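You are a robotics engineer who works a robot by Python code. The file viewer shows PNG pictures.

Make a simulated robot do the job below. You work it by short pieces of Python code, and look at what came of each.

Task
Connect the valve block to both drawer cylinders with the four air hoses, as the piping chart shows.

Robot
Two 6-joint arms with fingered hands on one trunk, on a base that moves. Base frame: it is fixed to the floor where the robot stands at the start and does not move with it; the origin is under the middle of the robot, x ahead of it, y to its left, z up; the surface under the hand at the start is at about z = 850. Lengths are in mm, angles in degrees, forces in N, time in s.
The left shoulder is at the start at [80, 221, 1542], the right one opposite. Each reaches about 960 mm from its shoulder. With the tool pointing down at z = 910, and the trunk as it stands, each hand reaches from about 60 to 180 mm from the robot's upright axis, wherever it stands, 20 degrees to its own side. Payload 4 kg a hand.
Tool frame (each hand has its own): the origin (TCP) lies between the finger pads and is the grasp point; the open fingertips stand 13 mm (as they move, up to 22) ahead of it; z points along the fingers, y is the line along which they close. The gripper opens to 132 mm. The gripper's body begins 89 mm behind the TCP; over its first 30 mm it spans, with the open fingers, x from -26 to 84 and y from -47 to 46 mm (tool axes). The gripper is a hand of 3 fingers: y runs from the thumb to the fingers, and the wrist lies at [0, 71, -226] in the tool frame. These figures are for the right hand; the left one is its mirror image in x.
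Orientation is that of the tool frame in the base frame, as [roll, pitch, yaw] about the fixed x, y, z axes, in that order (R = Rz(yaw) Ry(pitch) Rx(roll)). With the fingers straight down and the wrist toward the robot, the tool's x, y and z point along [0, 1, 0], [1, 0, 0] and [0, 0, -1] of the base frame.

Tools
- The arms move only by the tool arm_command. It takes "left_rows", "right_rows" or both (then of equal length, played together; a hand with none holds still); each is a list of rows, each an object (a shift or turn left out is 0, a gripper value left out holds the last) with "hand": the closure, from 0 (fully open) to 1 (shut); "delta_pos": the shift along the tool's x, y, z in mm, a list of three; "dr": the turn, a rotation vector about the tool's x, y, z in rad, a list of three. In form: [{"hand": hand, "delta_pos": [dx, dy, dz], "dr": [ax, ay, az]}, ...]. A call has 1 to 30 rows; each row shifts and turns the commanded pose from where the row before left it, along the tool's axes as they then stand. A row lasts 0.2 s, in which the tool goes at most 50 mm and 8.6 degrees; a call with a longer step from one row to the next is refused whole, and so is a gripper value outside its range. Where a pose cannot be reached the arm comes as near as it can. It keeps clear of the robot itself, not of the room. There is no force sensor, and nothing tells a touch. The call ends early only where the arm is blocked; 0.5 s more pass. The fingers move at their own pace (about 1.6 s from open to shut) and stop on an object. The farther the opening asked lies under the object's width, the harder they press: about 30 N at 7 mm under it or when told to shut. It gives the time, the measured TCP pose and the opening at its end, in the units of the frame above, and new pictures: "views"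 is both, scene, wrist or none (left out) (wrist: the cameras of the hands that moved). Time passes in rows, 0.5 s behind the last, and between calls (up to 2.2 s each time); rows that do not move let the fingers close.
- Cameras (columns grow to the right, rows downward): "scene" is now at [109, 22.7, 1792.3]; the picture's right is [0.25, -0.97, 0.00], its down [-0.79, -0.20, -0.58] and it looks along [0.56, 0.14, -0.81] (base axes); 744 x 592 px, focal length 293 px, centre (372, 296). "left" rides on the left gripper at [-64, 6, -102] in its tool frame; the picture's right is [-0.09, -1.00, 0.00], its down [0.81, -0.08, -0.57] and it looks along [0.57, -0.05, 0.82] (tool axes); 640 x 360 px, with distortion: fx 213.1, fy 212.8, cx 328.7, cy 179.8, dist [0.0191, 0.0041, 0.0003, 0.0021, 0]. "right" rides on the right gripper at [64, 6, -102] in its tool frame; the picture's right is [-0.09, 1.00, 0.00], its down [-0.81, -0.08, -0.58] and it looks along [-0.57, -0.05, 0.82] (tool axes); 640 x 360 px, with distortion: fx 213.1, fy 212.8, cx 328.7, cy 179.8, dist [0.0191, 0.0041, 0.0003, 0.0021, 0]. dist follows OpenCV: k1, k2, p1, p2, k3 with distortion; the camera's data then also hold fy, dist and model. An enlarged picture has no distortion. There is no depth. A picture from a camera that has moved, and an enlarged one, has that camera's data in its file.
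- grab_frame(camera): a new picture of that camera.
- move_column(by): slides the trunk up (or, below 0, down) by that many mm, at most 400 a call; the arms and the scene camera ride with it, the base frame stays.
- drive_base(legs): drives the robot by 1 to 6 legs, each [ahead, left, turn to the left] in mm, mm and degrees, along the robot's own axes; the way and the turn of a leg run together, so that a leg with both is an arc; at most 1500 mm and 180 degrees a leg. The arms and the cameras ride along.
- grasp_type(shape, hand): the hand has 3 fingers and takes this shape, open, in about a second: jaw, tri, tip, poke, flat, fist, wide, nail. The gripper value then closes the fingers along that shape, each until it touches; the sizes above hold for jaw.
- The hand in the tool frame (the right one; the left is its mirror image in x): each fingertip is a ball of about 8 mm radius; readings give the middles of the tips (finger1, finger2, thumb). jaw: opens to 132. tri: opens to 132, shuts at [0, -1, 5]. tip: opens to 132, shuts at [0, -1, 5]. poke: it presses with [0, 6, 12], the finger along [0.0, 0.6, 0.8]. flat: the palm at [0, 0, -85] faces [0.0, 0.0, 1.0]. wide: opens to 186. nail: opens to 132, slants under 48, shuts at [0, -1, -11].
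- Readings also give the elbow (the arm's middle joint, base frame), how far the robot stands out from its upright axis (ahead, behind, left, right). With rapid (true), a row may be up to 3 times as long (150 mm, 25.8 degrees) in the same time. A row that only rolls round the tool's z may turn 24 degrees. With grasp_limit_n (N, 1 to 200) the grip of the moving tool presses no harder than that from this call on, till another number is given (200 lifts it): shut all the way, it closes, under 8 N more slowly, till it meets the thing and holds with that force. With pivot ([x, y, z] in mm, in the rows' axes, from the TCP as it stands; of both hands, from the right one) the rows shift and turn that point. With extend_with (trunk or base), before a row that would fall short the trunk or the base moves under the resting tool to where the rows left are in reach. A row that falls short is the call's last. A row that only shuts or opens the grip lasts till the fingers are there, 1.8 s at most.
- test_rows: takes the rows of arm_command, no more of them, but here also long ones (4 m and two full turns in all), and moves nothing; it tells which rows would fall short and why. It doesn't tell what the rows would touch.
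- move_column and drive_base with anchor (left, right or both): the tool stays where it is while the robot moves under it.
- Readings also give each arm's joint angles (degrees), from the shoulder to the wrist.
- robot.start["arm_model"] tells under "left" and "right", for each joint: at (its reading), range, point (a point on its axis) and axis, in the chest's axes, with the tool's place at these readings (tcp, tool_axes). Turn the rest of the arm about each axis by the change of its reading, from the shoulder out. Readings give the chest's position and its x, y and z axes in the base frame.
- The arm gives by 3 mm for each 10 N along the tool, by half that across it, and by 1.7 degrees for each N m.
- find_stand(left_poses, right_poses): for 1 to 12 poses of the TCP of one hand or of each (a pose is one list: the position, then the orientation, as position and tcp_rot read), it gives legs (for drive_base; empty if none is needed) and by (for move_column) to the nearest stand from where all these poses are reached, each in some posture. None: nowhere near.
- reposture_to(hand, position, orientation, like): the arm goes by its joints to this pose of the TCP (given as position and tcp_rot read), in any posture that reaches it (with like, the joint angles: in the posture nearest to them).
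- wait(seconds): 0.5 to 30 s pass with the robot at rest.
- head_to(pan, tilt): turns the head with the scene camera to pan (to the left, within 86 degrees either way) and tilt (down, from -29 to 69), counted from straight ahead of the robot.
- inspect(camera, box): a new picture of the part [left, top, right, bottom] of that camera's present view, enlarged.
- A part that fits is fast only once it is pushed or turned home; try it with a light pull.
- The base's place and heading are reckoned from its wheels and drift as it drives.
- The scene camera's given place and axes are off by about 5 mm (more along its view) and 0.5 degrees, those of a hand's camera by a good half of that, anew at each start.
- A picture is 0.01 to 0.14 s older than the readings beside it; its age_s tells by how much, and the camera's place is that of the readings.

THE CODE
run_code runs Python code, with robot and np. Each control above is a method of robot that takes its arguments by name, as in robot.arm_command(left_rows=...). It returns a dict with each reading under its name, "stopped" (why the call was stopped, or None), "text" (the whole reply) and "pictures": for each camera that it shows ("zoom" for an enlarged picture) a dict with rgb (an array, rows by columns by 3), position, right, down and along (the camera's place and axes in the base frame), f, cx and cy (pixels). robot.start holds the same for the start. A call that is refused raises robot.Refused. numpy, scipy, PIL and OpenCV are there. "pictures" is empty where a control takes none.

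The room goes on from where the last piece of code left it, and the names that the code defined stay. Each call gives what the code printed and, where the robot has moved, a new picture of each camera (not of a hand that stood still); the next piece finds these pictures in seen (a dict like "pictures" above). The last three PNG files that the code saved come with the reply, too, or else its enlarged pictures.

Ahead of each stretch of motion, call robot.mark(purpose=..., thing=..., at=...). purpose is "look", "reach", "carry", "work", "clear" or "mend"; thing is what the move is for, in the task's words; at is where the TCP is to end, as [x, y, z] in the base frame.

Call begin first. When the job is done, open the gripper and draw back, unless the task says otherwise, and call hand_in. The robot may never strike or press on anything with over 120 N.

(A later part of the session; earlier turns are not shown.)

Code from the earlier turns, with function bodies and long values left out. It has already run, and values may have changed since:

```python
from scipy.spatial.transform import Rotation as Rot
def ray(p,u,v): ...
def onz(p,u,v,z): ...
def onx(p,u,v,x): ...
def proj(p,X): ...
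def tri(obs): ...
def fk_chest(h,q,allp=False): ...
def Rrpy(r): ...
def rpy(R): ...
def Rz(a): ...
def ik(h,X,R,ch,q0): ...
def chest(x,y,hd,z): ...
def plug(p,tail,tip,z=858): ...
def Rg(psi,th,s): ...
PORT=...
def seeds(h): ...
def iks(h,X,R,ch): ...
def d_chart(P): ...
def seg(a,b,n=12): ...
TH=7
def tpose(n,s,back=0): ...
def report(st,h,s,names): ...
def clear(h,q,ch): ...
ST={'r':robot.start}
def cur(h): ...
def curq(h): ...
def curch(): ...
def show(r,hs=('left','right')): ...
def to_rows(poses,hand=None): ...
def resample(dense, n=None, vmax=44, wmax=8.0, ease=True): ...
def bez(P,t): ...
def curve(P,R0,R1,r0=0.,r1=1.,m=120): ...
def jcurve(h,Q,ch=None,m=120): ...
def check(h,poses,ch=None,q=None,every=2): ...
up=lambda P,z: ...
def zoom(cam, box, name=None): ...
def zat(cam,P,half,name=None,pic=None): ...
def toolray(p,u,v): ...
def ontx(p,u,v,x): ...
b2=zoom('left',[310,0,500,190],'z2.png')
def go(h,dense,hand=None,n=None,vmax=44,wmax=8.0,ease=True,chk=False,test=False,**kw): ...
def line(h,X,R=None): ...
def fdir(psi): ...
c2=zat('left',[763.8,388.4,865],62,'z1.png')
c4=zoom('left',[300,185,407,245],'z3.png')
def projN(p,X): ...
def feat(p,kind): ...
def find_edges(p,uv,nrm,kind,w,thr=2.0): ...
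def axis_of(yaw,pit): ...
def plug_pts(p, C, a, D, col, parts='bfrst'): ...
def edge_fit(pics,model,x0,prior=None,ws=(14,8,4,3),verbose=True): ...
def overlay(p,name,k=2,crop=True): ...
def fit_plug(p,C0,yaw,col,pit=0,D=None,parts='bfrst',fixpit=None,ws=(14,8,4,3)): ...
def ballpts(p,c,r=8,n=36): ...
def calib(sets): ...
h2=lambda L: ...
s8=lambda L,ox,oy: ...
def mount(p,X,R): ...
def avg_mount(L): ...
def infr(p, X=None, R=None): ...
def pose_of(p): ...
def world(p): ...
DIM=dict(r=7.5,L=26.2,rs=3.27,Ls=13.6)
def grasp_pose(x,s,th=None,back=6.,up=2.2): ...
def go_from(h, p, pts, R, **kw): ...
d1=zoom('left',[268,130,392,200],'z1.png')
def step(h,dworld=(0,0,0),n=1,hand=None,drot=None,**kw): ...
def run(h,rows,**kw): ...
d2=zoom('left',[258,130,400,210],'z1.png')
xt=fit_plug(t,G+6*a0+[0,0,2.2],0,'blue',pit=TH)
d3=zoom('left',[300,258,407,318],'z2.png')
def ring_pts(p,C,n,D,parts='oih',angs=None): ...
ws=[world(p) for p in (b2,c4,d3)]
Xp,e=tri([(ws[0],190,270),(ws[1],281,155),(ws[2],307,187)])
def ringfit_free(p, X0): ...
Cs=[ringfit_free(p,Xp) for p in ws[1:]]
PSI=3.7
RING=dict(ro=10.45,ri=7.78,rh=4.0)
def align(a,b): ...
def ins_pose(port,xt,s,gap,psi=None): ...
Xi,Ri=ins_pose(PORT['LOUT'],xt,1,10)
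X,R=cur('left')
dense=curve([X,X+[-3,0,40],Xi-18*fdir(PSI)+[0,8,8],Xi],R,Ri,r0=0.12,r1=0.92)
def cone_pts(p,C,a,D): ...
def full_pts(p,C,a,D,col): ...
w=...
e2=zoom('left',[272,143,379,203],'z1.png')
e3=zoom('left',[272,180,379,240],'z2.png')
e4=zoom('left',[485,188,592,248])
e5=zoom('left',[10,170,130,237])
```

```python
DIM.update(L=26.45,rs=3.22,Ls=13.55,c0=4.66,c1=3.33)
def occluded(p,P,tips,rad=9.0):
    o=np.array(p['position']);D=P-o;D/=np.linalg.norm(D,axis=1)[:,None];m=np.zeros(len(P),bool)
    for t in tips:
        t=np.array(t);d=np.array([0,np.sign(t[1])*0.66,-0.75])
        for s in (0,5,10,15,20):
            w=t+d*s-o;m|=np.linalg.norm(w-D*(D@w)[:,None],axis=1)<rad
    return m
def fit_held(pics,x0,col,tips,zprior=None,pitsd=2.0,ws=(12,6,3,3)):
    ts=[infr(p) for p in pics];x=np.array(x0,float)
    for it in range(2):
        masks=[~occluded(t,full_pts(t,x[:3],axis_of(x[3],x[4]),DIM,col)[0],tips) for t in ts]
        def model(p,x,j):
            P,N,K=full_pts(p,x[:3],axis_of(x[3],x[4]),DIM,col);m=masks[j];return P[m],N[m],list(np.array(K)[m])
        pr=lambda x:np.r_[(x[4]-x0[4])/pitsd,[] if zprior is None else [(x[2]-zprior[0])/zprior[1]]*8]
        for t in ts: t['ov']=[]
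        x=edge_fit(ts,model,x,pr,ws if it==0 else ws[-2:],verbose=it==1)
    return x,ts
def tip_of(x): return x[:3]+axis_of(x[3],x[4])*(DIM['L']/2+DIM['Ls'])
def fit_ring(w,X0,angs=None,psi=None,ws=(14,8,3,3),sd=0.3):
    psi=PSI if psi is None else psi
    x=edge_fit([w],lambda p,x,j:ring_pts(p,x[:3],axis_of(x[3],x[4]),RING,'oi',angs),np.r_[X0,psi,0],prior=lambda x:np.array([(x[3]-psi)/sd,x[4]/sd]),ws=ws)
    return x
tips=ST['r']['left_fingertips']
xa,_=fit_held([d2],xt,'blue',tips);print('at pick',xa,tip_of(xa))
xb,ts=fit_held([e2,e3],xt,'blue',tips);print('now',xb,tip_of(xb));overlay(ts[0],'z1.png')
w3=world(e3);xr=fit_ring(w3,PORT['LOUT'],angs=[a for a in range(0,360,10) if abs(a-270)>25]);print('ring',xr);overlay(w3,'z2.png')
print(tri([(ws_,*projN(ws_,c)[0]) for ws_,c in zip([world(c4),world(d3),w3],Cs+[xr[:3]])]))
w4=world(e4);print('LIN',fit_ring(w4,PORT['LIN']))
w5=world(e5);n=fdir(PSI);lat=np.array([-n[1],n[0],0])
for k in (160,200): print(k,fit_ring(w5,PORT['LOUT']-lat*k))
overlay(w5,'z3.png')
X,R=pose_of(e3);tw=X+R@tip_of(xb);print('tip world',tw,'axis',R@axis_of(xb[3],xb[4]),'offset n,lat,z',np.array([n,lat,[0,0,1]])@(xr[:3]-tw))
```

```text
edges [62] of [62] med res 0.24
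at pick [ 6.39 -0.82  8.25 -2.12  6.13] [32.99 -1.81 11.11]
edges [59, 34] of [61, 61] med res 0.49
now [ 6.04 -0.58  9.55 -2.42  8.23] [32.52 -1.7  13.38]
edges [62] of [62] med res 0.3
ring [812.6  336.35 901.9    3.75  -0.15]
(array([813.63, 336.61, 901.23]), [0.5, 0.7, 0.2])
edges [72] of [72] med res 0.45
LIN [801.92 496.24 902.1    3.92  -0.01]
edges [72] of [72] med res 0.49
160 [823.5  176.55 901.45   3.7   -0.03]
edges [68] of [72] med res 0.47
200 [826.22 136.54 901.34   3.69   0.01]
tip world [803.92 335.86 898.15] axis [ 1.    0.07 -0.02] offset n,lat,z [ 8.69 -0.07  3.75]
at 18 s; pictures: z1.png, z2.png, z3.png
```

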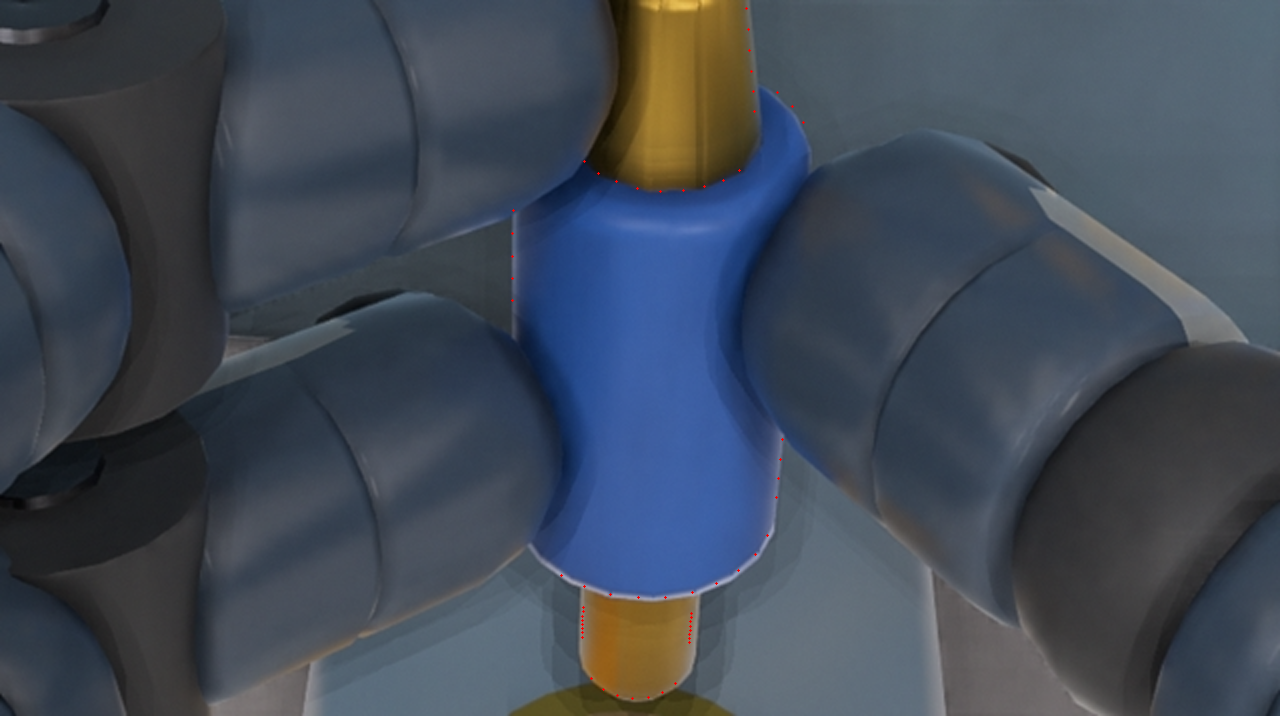

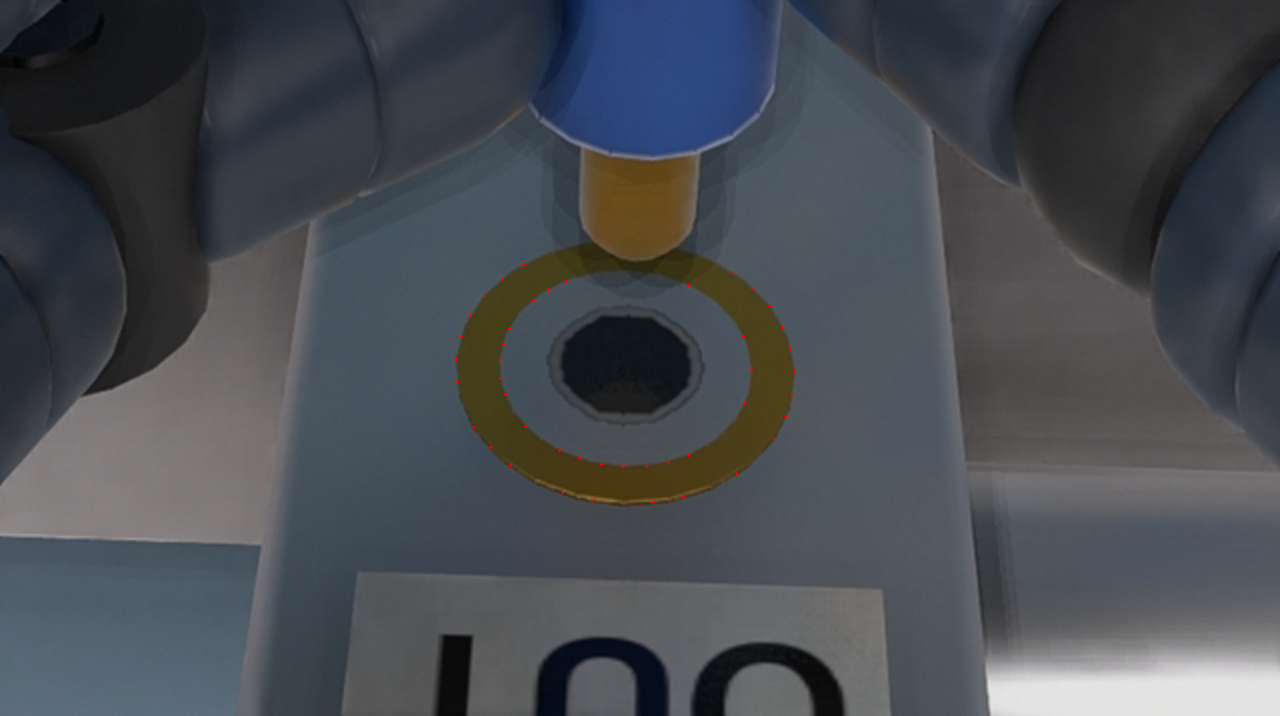

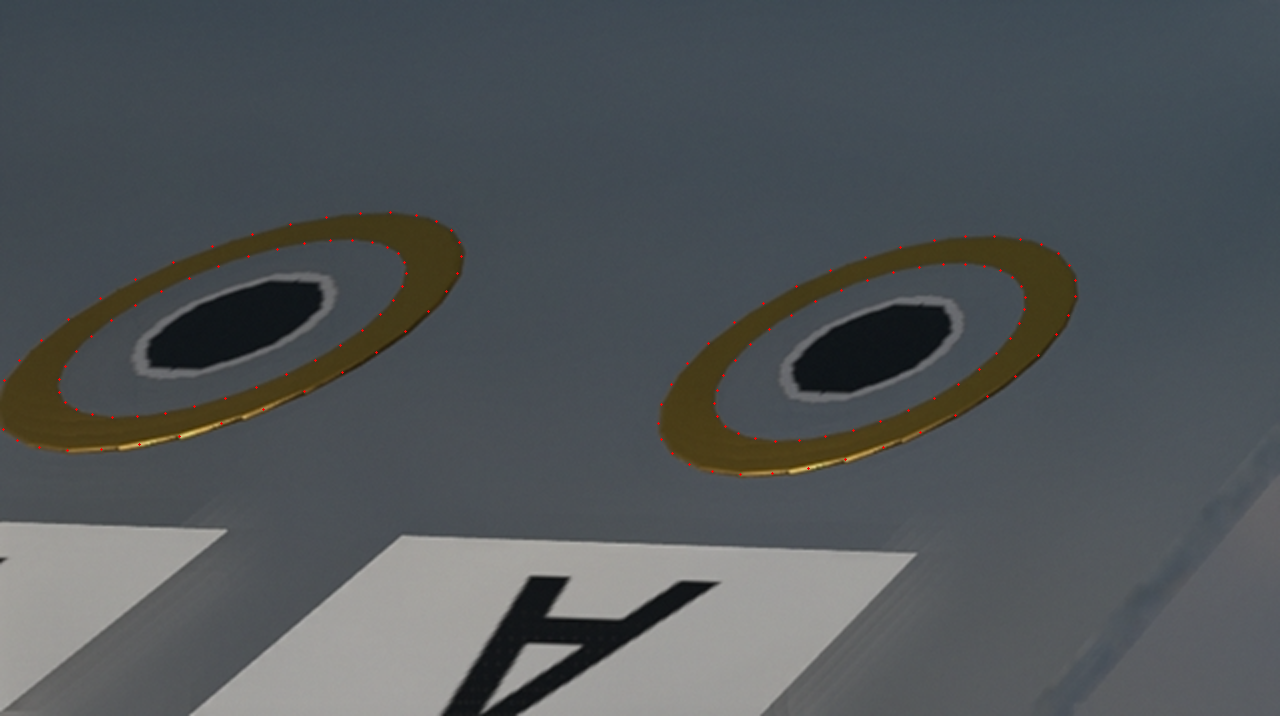

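```python
PSI=3.85;n=fdir(PSI);lat=np.array([-n[1],n[0],0])
def correct(h,X,R,xh,port,gap,nrows=3,rot=True,**kw):
    n=fdir(PSI);aw=R@axis_of(xh[3],xh[4]);R1=(align(aw,n) if rot else np.eye(3))@R
    X1=np.array(port)-n*gap-R1@tip_of(xh)
    dense=curve([X,X1-n*((X1-X)@n)*0.6,X1],R,R1,m=30)
    return go(h,dense,n=nrows,**kw)
robot.mark(purpose='work',thing='near blue air hose plug into LEFT OUT',at=(Xi+26*n).tolist())
correct('left',X,R,xb,xr[:3],2.0)
def look(h,xh,port,col,angs=None,zp=None):
    bx={'left':([272,143,379,203],[272,176,379,236]),'right':([278,143,385,203],[278,176,385,236])}[h]
    p1=zoom(h,bx[0]);p2=zoom(h,bx[1])
    x,ts=fit_held([p1,p2],xh,col,ST['r'][h+'_fingertips'],zprior=zp,ws=(8,4,3,3))
    w=world(p2);X,R=pose_of(p2)
    # leave out the part of the ring that the plug hides
    an=np.arange(0,360,10);c=X+R@x[:3];a=R@axis_of(x[3],x[4]);keep=[]
    for t in an:
        P=ring_pts(w,np.array(port),fdir(PSI),RING,'oi',[t])[0];D=P-w['position'];D/=np.linalg.norm(D,axis=1)[:,None];ok=True
        for s in np.arange(-13,27,2.):
            v=c+a*s-w['position'];ok&=(np.linalg.norm(v-D*(D@v)[:,None],axis=1)>(8.8 if s<10 else 7.5 if s<13 else 4.3)).all()
        ok&=not occluded(infr(p2),(P-X)@R,ST['r'][h+'_fingertips']).any()
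        if ok: keep.append(t)
    xr=fit_ring(w,port,angs=keep,ws=(12,6,3,3));n=fdir(PSI);lat=np.array([-n[1],n[0],0])
    tw=X+R@tip_of(x);off=np.array([n,lat,[0,0,1]])@(xr[:3]-tw)
    print('held',x,'tip',tip_of(x));print('ring',xr,len(keep));print('port - tip (ahead,left,up)',off,'axis yaw,pitch',np.degrees(np.arctan2(a[1],a[0]))-PSI,np.degrees(np.arcsin(a[2])))
    w['ov']+=ts[1]['ov'];overlay(w,'z2.png');overlay(ts[0],'z1.png')
    return x,xr[:3],X,R,off
xb,pp,X,R,off=look('left',xb,xr[:3],'blue')
```

```text
t 18.9 stopped None base [245.2, 341.1, -30.6] chest [246.7, 339.1, 1577.9]
  left [776.6, 333.4, 910.2] [-179.6, -8.3, 1.2] w 8.2 q [-5.0, 2.5, 0.0, 82.0, -36.9, -103.0, -52.6] tips [[-12.4, 11.6, 5.3], [11.8, 11.6, 5.0], [0.0, -12.9, 4.2]]
edges [50, 29] of [60, 60] med res 0.46
edges [54] of [54] med res 0.26
held [ 5.88 -0.55  9.38 -2.26  8.61] tip [32.33 -1.59 13.38]
ring [813.29 336.72 901.48   3.85  -0.06] 27
port - tip (ahead,left,up) [ 1.86  0.26 -0.15] axis yaw,pitch -0.32243564378892087 -0.20224970120504743
at 19 s; pictures: scene, left, z2.png, z1.png
```

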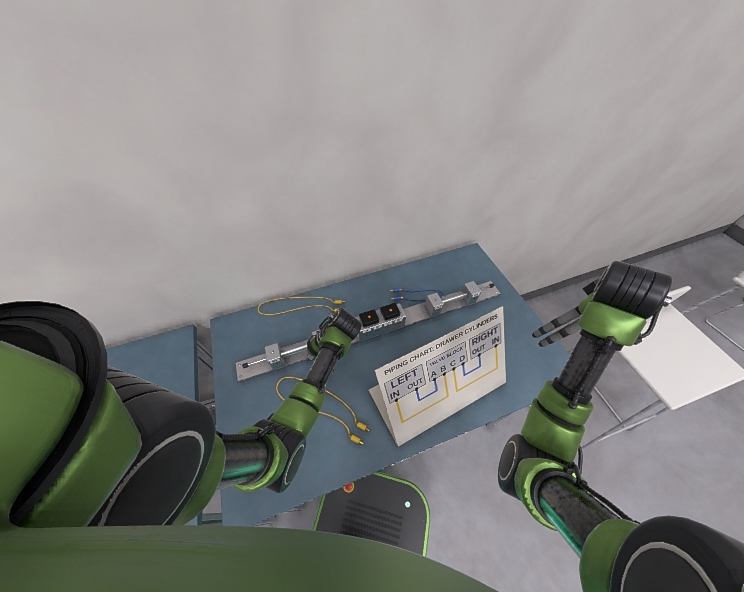

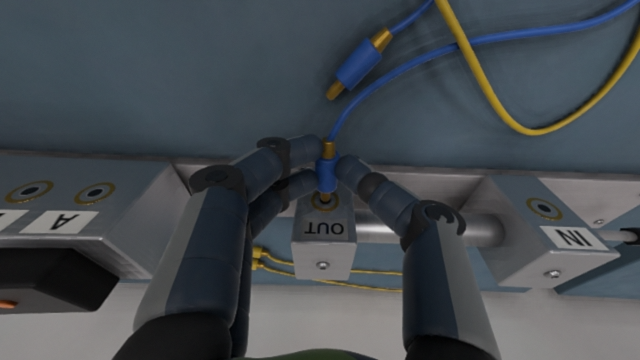

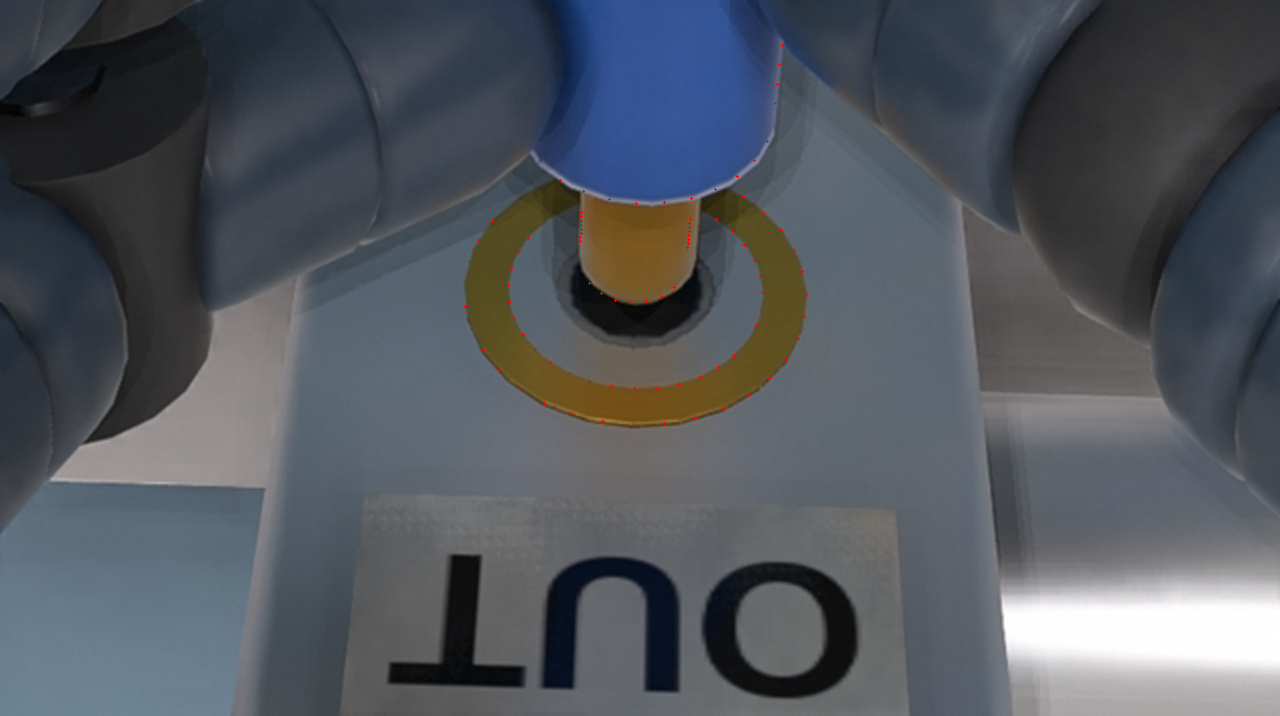

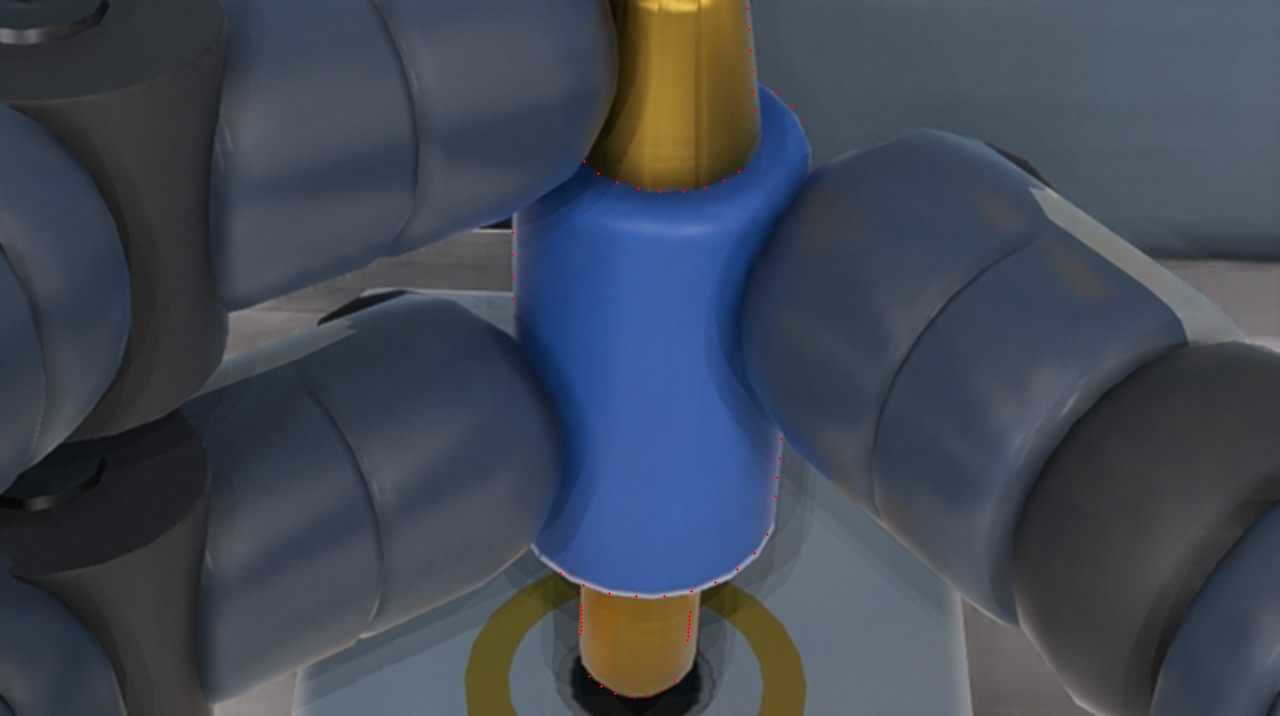

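```python
run('left',step('left',7.5*n+0.15*lat,n=3))
def depth(h,xh,port,col):
    bx={'left':([272,143,379,203],[272,166,379,226]),'right':([278,143,385,203],[278,166,385,226])}[h]
    p1=zoom(h,bx[0]);p2=zoom(h,bx[1]);t=infr(p1);x=np.array(xh);tips=ST['r'][h+'_fingertips']
    def model0(p,x):
        P,N,K=plug_pts(p,x[:3],axis_of(x[3],x[4]),DIM,col,'bfr');P2,N2,K2=cone_pts(p,x[:3],axis_of(x[3],x[4]),DIM)
        if col=='yel': P2,N2,K2=P2[[3,4,5,6,10,11,12,13]],N2[[3,4,5,6,10,11,12,13]],K2[:8]
        return np.vstack([P,P2]),np.vstack([N,N2]),np.array(K+K2)
    m=~occluded(t,model0(t,x)[0],tips)
    x=edge_fit([t],lambda p,x,j:[a[m] for a in model0(p,x)],x,prior=lambda x:np.array([(x[4]-xh[4])/0.5,(x[2]-xh[2])/0.15]),ws=(12,6,3,3))
    w=world(p2);X,R=pose_of(p2);xr=fit_ring(w,port,angs=np.arange(10,171,10),ws=(12,6,3,3));n=fdir(PSI);lat=np.array([-n[1],n[0],0])
    fw=X+R@(x[:3]+axis_of(x[3],x[4])*DIM['L']/2);B=np.array([n,lat,[0,0,1]])
    print('held',x,'ring',xr[:3]);print('ring - body front',B@(xr[:3]-fw),' stored port - body front',B@(np.array(port)-fw))
    overlay(t,'z1.png');overlay(w,'z2.png');return x
xc=depth('left',xb,pp,'blue')
```

```text
t 19.9 stopped None base [245.1, 341.1, -30.6] chest [247.8, 338.6, 1578.0]
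  left [784.3, 335.1, 910.9] [-179.6, -8.3, 1.2] w 8.3 q [-4.3, 3.5, 0.0, 80.9, -37.0, -102.5, -53.1] tips [[-12.4, 11.6, 5.3], [11.8, 11.6, 5.0], [0.1, -12.0, 2.8]]
edges [26] of [35] med res 0.35
edges [34] of [34] med res 0.26
held [ 4.45 -0.52  9.38 -3.42  8.48] ring [813.59 337.24 902.29]
ring - body front [10.41  0.02 -0.25]  stored port - body front [10.08 -0.47 -1.06]
at 20 s; pictures: scene, left, z1.png, z2.png
```

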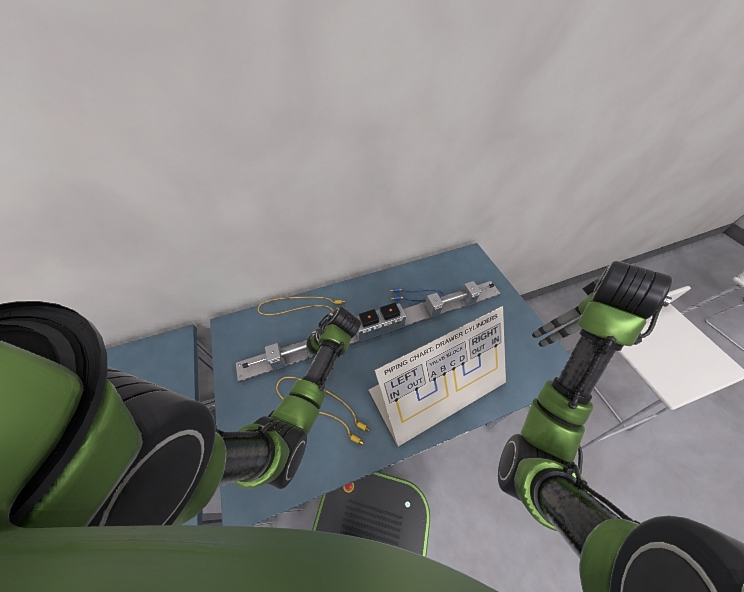

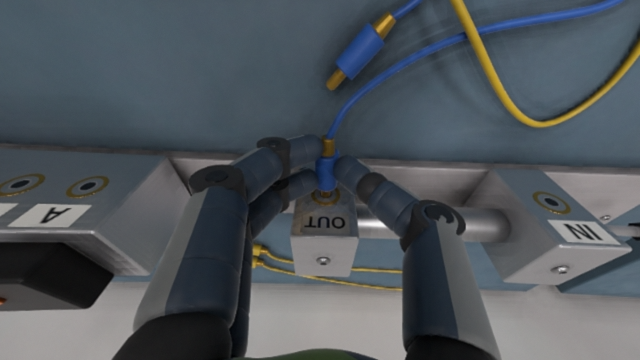

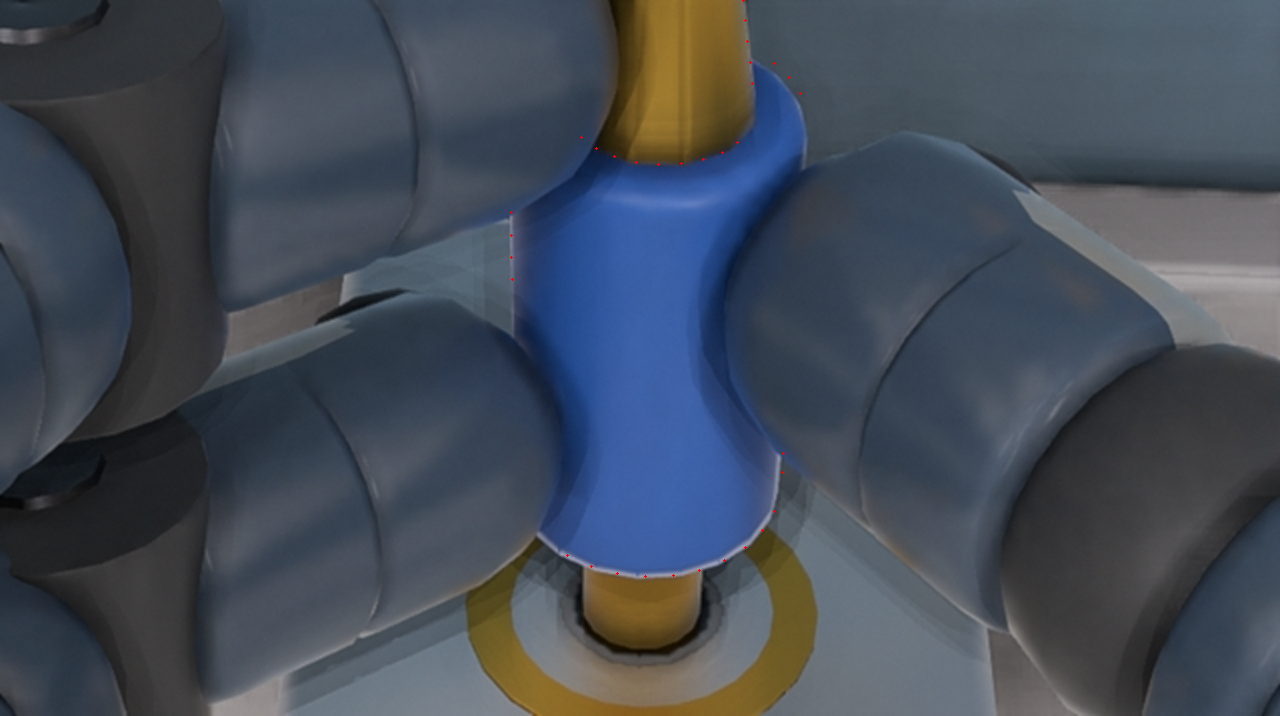

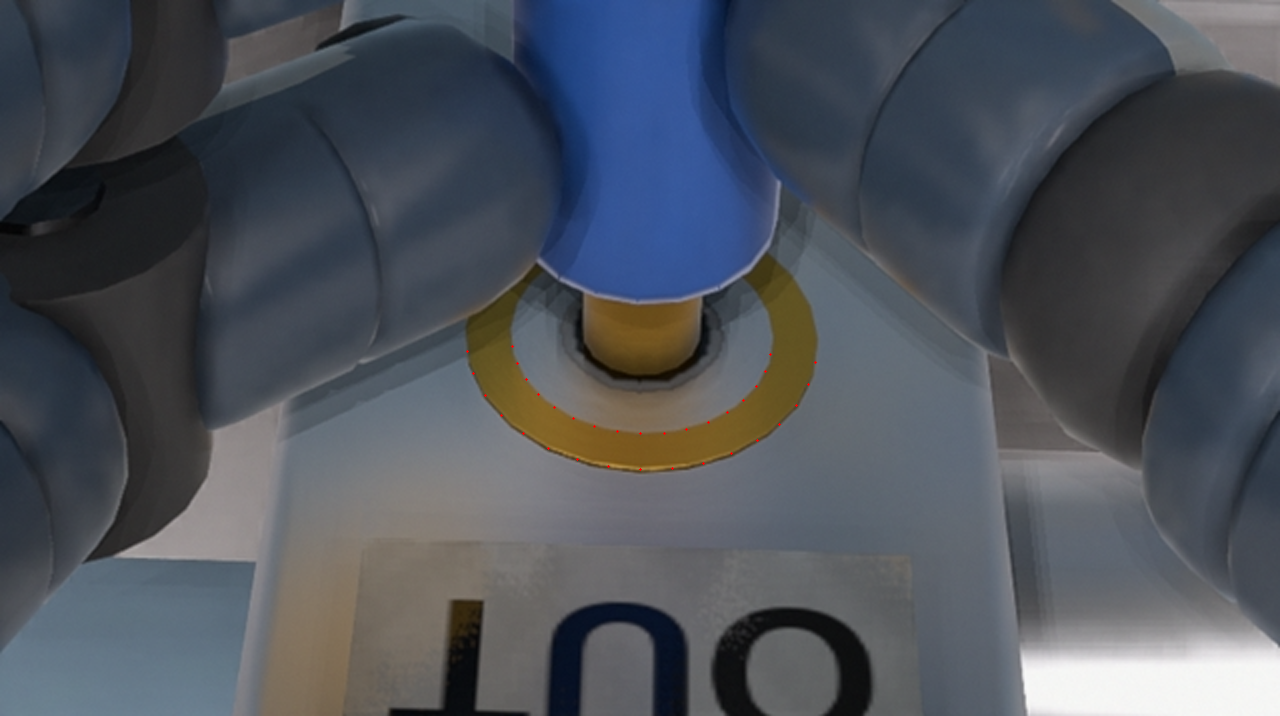

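```python
run('left',step('left',11*n,n=4))
xc=depth('left',xc,pp,'blue')
```

```text
t 20.9 stopped None base [245.1, 341.1, -30.6] chest [244.8, 337.5, 1577.4]
  left [790.7, 335.0, 910.2] [-179.7, -8.0, 1.1] w 7.0 q [-3.5, 4.6, 0.0, 79.4, -37.1, -101.9, -53.9] tips [[-12.3, 10.7, 6.2], [11.5, 11.6, 4.5], [0.1, -12.0, 2.8]]
edges [26] of [33] med res 0.4
edges [29] of [34] med res 0.32
held [ 4.08 -0.71 11.62 -2.34  8.63] ring [813.43 336.66 901.38]
ring - body front [3.34 0.22 2.13]  stored port - body front [3.21 0.29 2.24]
at 21 s; pictures: scene, left, z1.png, z2.png
```

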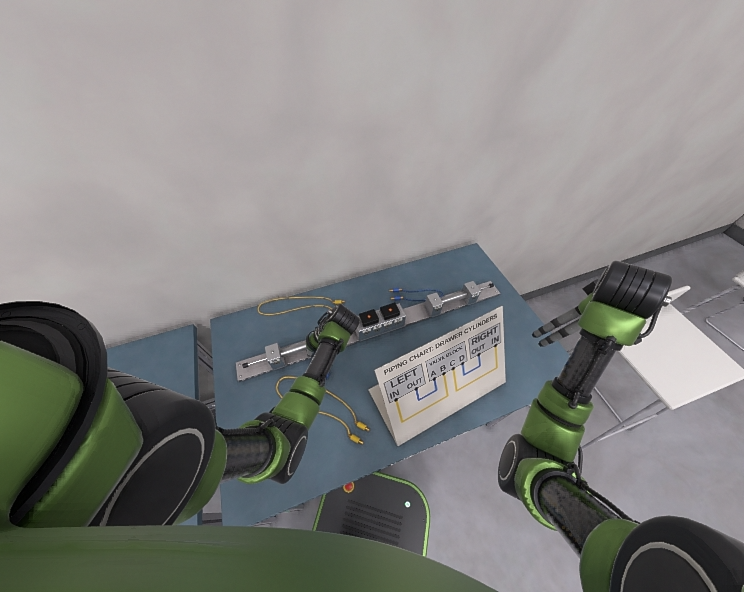

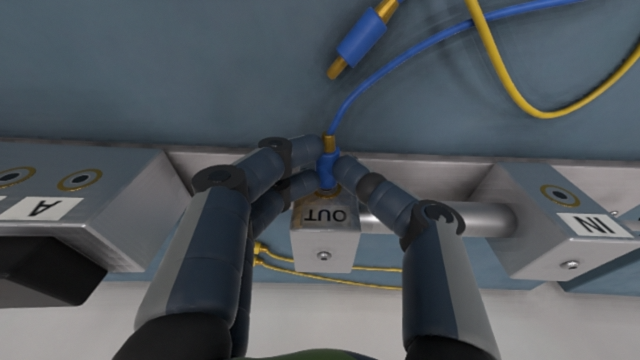

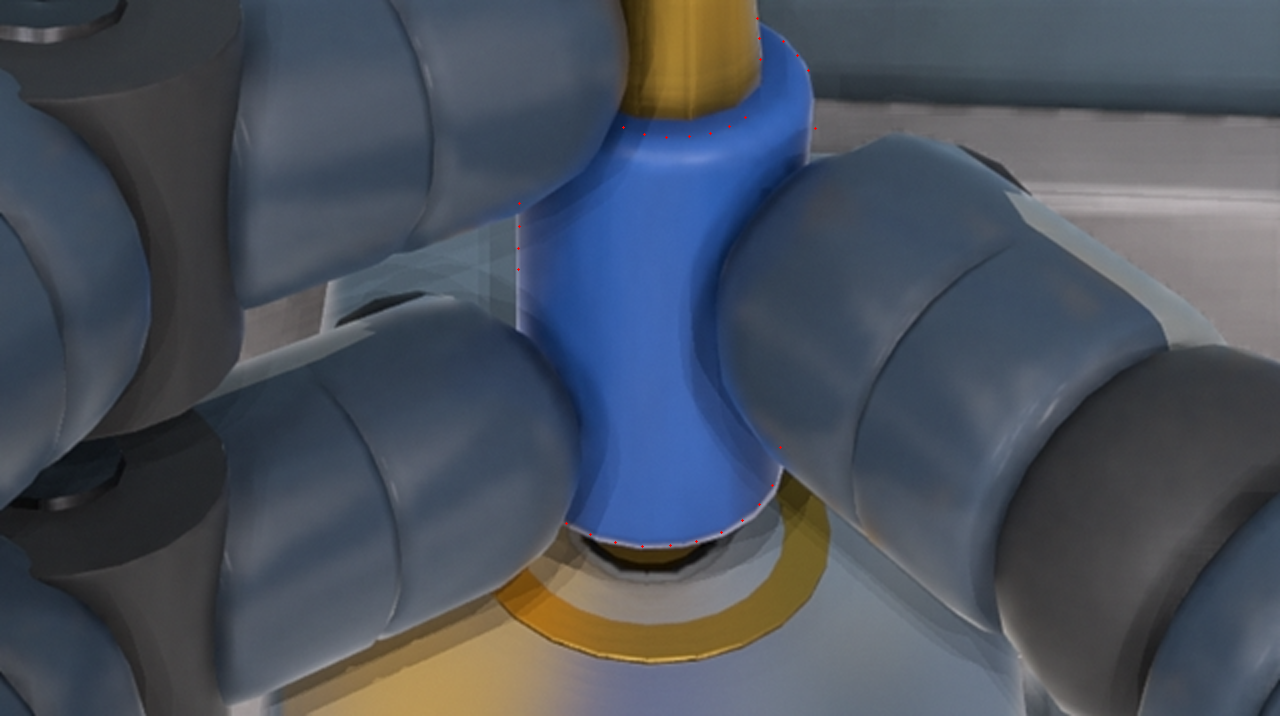

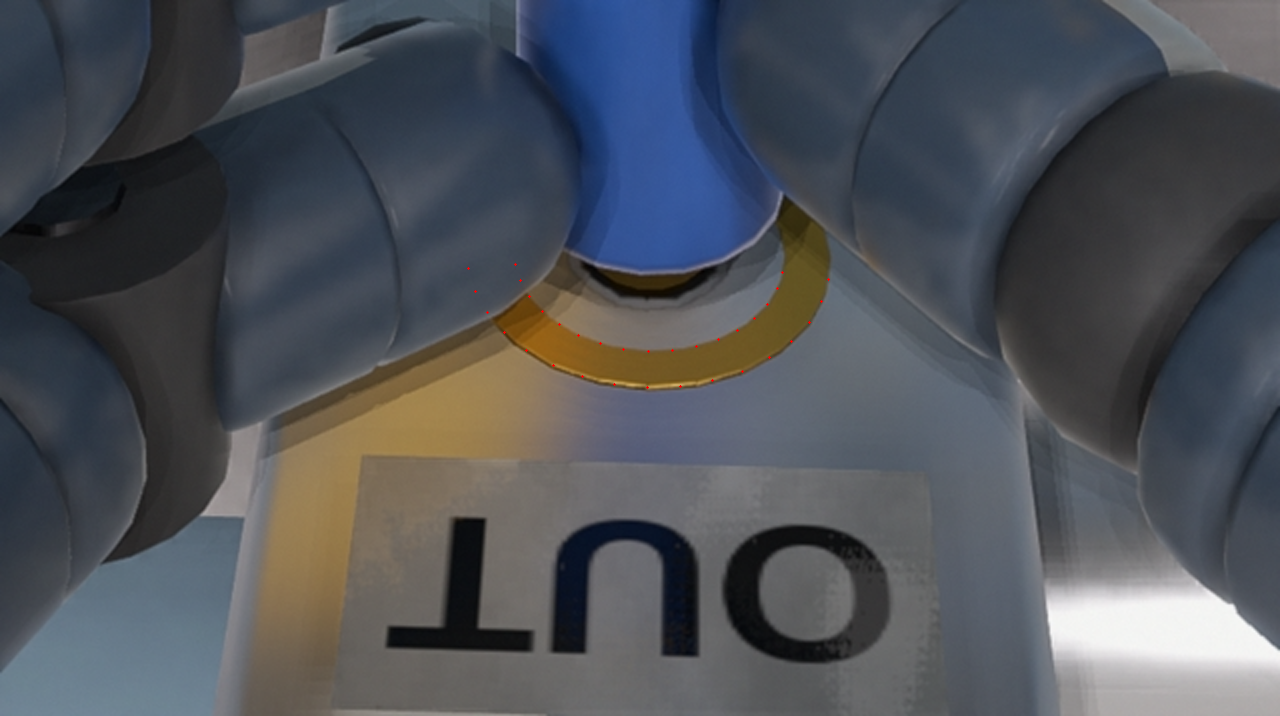

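```python
f1=zoom('left',[272,130,379,190]);f2=zoom('left',[272,160,379,220]);f3=zoom('left',[292,172,362,212],'z3.png')
def seat(pics,port,col,tips,g0=5.,pit0=0.,yaw0=0.,fixring=False,parts='bfr',angs=np.arange(30,151,10),ws=(20,10,4,3,3)):
    # plug with its axis through the ring's centre: gap of the body's front from the face, yaw, pitch
    W=[world(p) for p in pics];X,R=pose_of(pics[-1])
    C=np.array(port) if fixring else fit_ring(W[-1],port,angs=angs,ws=(14,6,3,3))[:3]
    def pose(x):
        a=axis_of(PSI+x[1],x[2]);n=fdir(PSI);return C+np.array([-n[1],n[0],0])*x[3]+[0,0,x[4]]-a*(x[0]+DIM['L']/2),a
    def model0(p,x):
        c,a=pose(x);P,N,K=plug_pts(p,c,a,DIM,col,parts);P2,N2,K2=cone_pts(p,c,a,DIM)
        if col=='yel': P2,N2,K2=P2[[3,4,5,6,10,11,12,13]],N2[[3,4,5,6,10,11,12,13]],K2[:8]
        return np.vstack([P,P2]),np.vstack([N,N2]),np.array(K+K2)
    x=np.array([g0,yaw0,pit0,0,0])
    for it in range(2):
        ms=[~occluded(infr(p),(model0(w,x)[0]-X)@R,tips) for p,w in zip(pics,W)]
        for w in W[:-1]: w['ov']=[]
        W[-1]['ov']=W[-1]['ov'][:1]
        x=edge_fit(W,lambda p,x,j:[a[ms[j]] for a in model0(p,x)],x,prior=lambda x:np.r_[x[2]/3,[x[3]/0.5]*3,[x[4]/0.3]*12],ws=ws if it==0 else ws[-2:],verbose=it==1)
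    c,a=pose(x);print('gap,yaw,pitch,dy,dz',x,'ring',C,'in tool',R.T@(c-X),'TCP to face',(C-X)@fdir(PSI))
    overlay(W[0],'z1.png');overlay(W[-1],'z2.png');return x
s=seat([f1,f2],pp,'blue',ST['r']['left_fingertips'],5.4)
```

```text
edges [25] of [26] med res 0.26
edges [27, 11] of [35, 35] med res 0.24
gap,yaw,pitch,dy,dz [ 5.17  1.29  0.33  0.41 -0.01] ring [812.46 336.57 902.22] in tool [ 1.7  -0.7   8.52] TCP to face 21.30803617753913
at 21 s; pictures: z3.png, z1.png, z2.png
```

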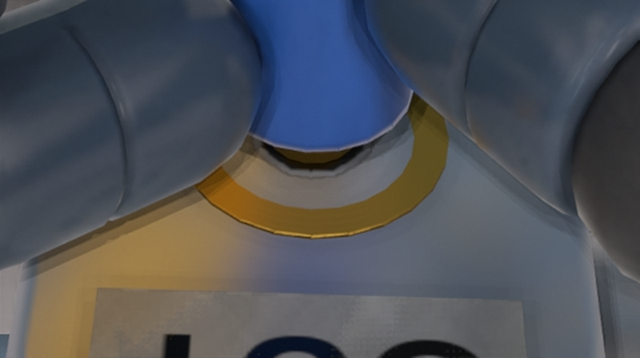

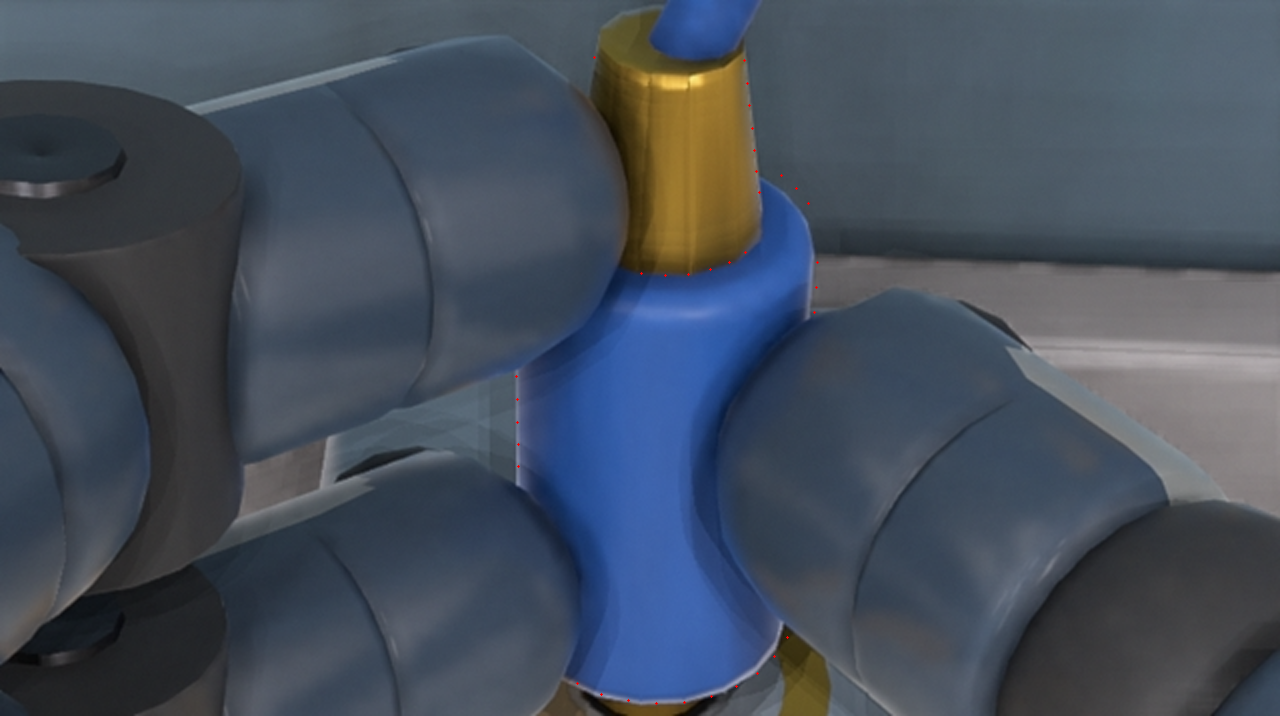

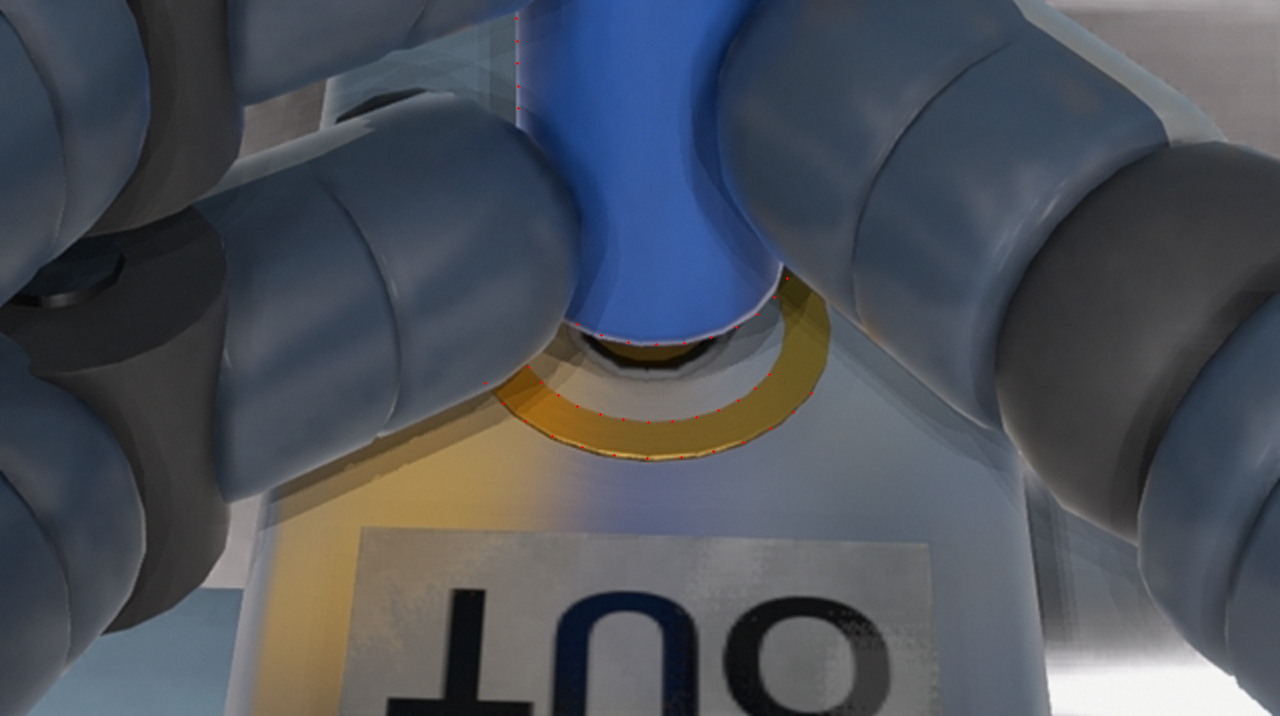

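```python
run('left',step('left',-5*n,n=2))
def seatlook(h,port,col,g0,**kw):
    dx=0 if h=='left' else 6
    f1=zoom(h,[272+dx,130,379+dx,190]);f2=zoom(h,[272+dx,162,379+dx,222])
    return seat([f1,f2],port,col,ST['r'][h+'_fingertips'],g0,**kw)
s=seatlook('left',pp,'blue',5.2)
```

```text
t 21.7 stopped None base [245.3, 341.1, -30.6] chest [246.0, 338.1, 1577.3]
  left [790.2, 334.8, 910.2] [-179.6, -8.3, 1.2] w 7.1 q [-3.8, 4.2, 0.0, 80.0, -37.1, -102.0, -53.5] tips [[-12.3, 10.7, 6.2], [11.5, 11.6, 4.5], [0.1, -12.0, 2.8]]
edges [25] of [26] med res 0.25
edges [29, 13] of [35, 35] med res 0.26
gap,yaw,pitch,dy,dz [ 4.94  1.44  0.31  0.33 -0.02] ring [811.77 337.08 902.6 ] in tool [ 1.98 -0.73  8.56] TCP to face 21.39123603893538
at 22 s; pictures: scene, z1.png, z2.png
```

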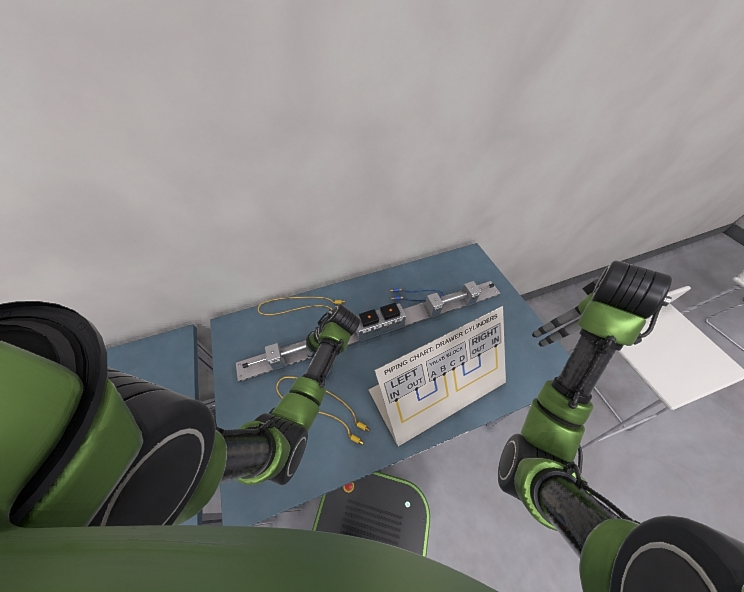

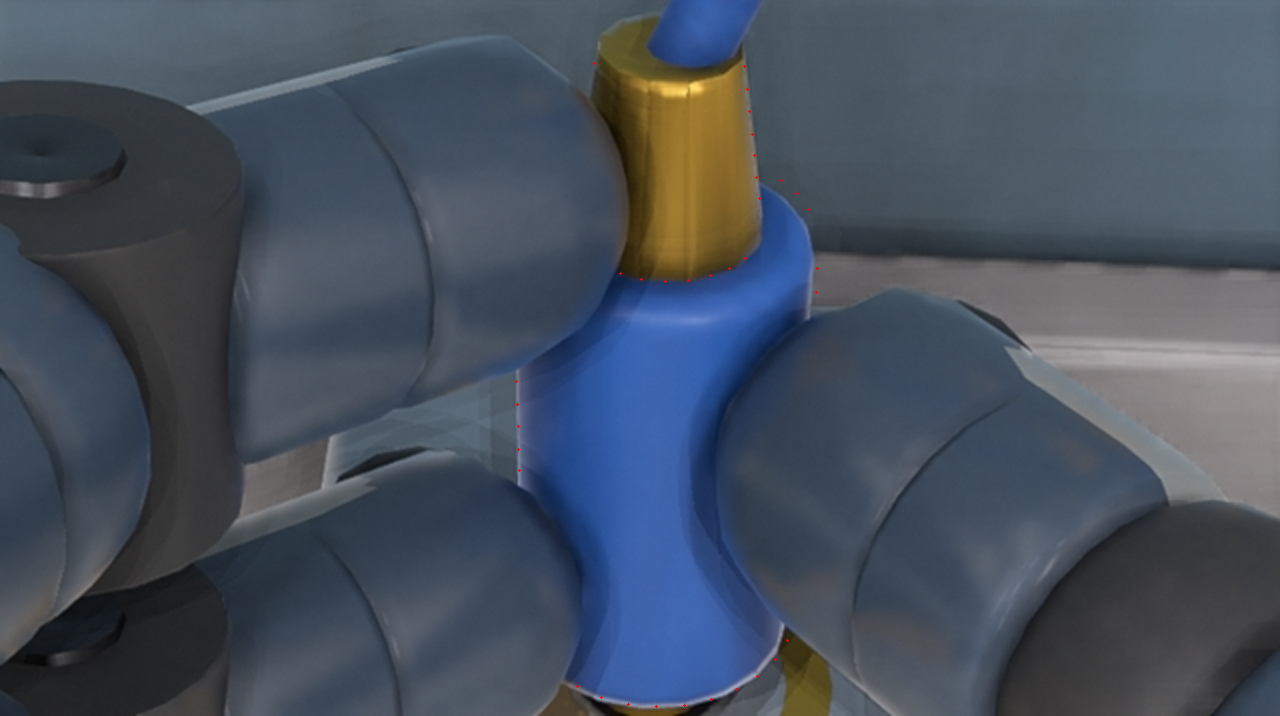

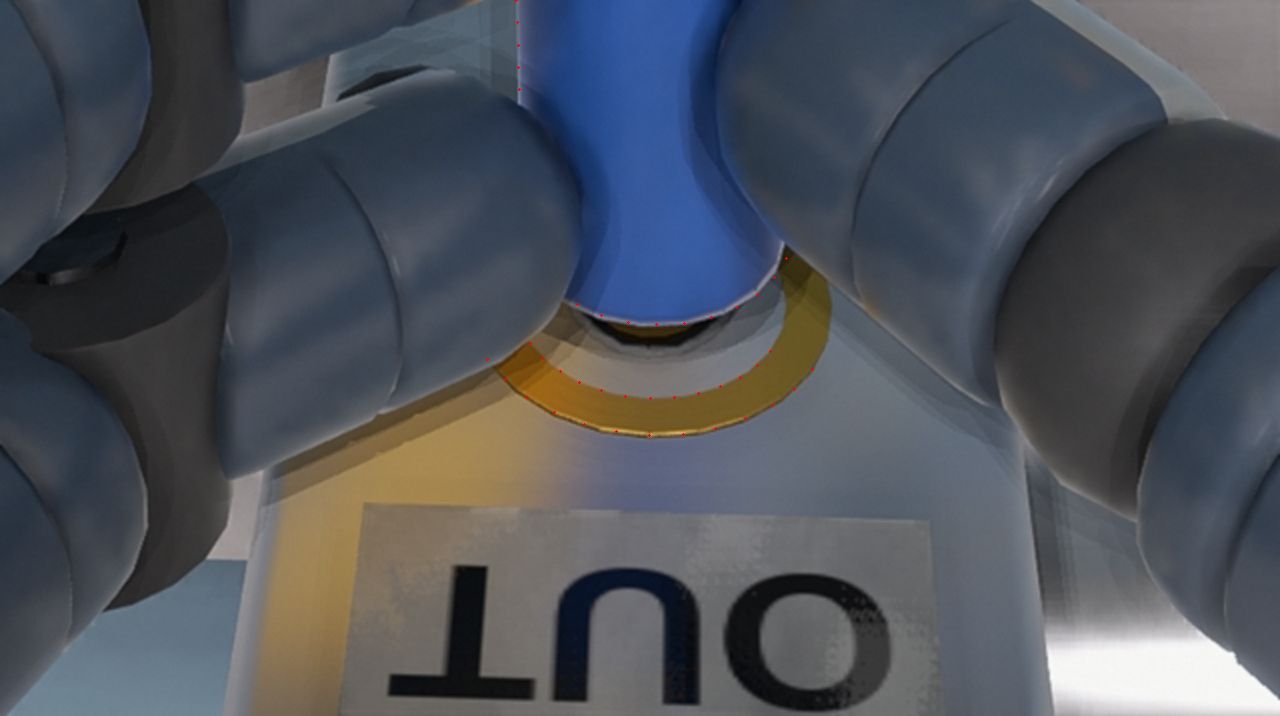

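```python
robot.mark(purpose='mend',thing='near blue air hose plug in LEFT OUT',at=(cur('left')[0]-8*n-[0,0,3]).tolist())
run('left',step('left',hand=0.85)+step('left',-8*n-[0,0,3],n=2))
s=seatlook('left',pp,'blue',5.0)
```

```text
t 23.6 stopped None base [245.2, 341.1, -30.6] chest [247.0, 338.8, 1578.5]
  left [782.1, 334.3, 907.3] [-179.6, -8.4, 1.3] w 19.1 q [-4.6, 3.4, 0.0, 80.5, -36.9, -102.2, -52.5] tips [[-12.3, 18.4, 6.0], [12.7, 18.0, 4.5], [0.3, -19.0, 4.3]]
edges [26] of [26] med res 0.27
edges [55, 54] of [74, 74] med res 0.44
gap,yaw,pitch,dy,dz [ 1.36  0.63  2.67 -0.02 -2.89] ring [811.95 336.69 902.56] in tool [13.14 -1.45 10.69] TCP to face 29.192928586432476
at 24 s; pictures: scene, left, z1.png, z2.png
```

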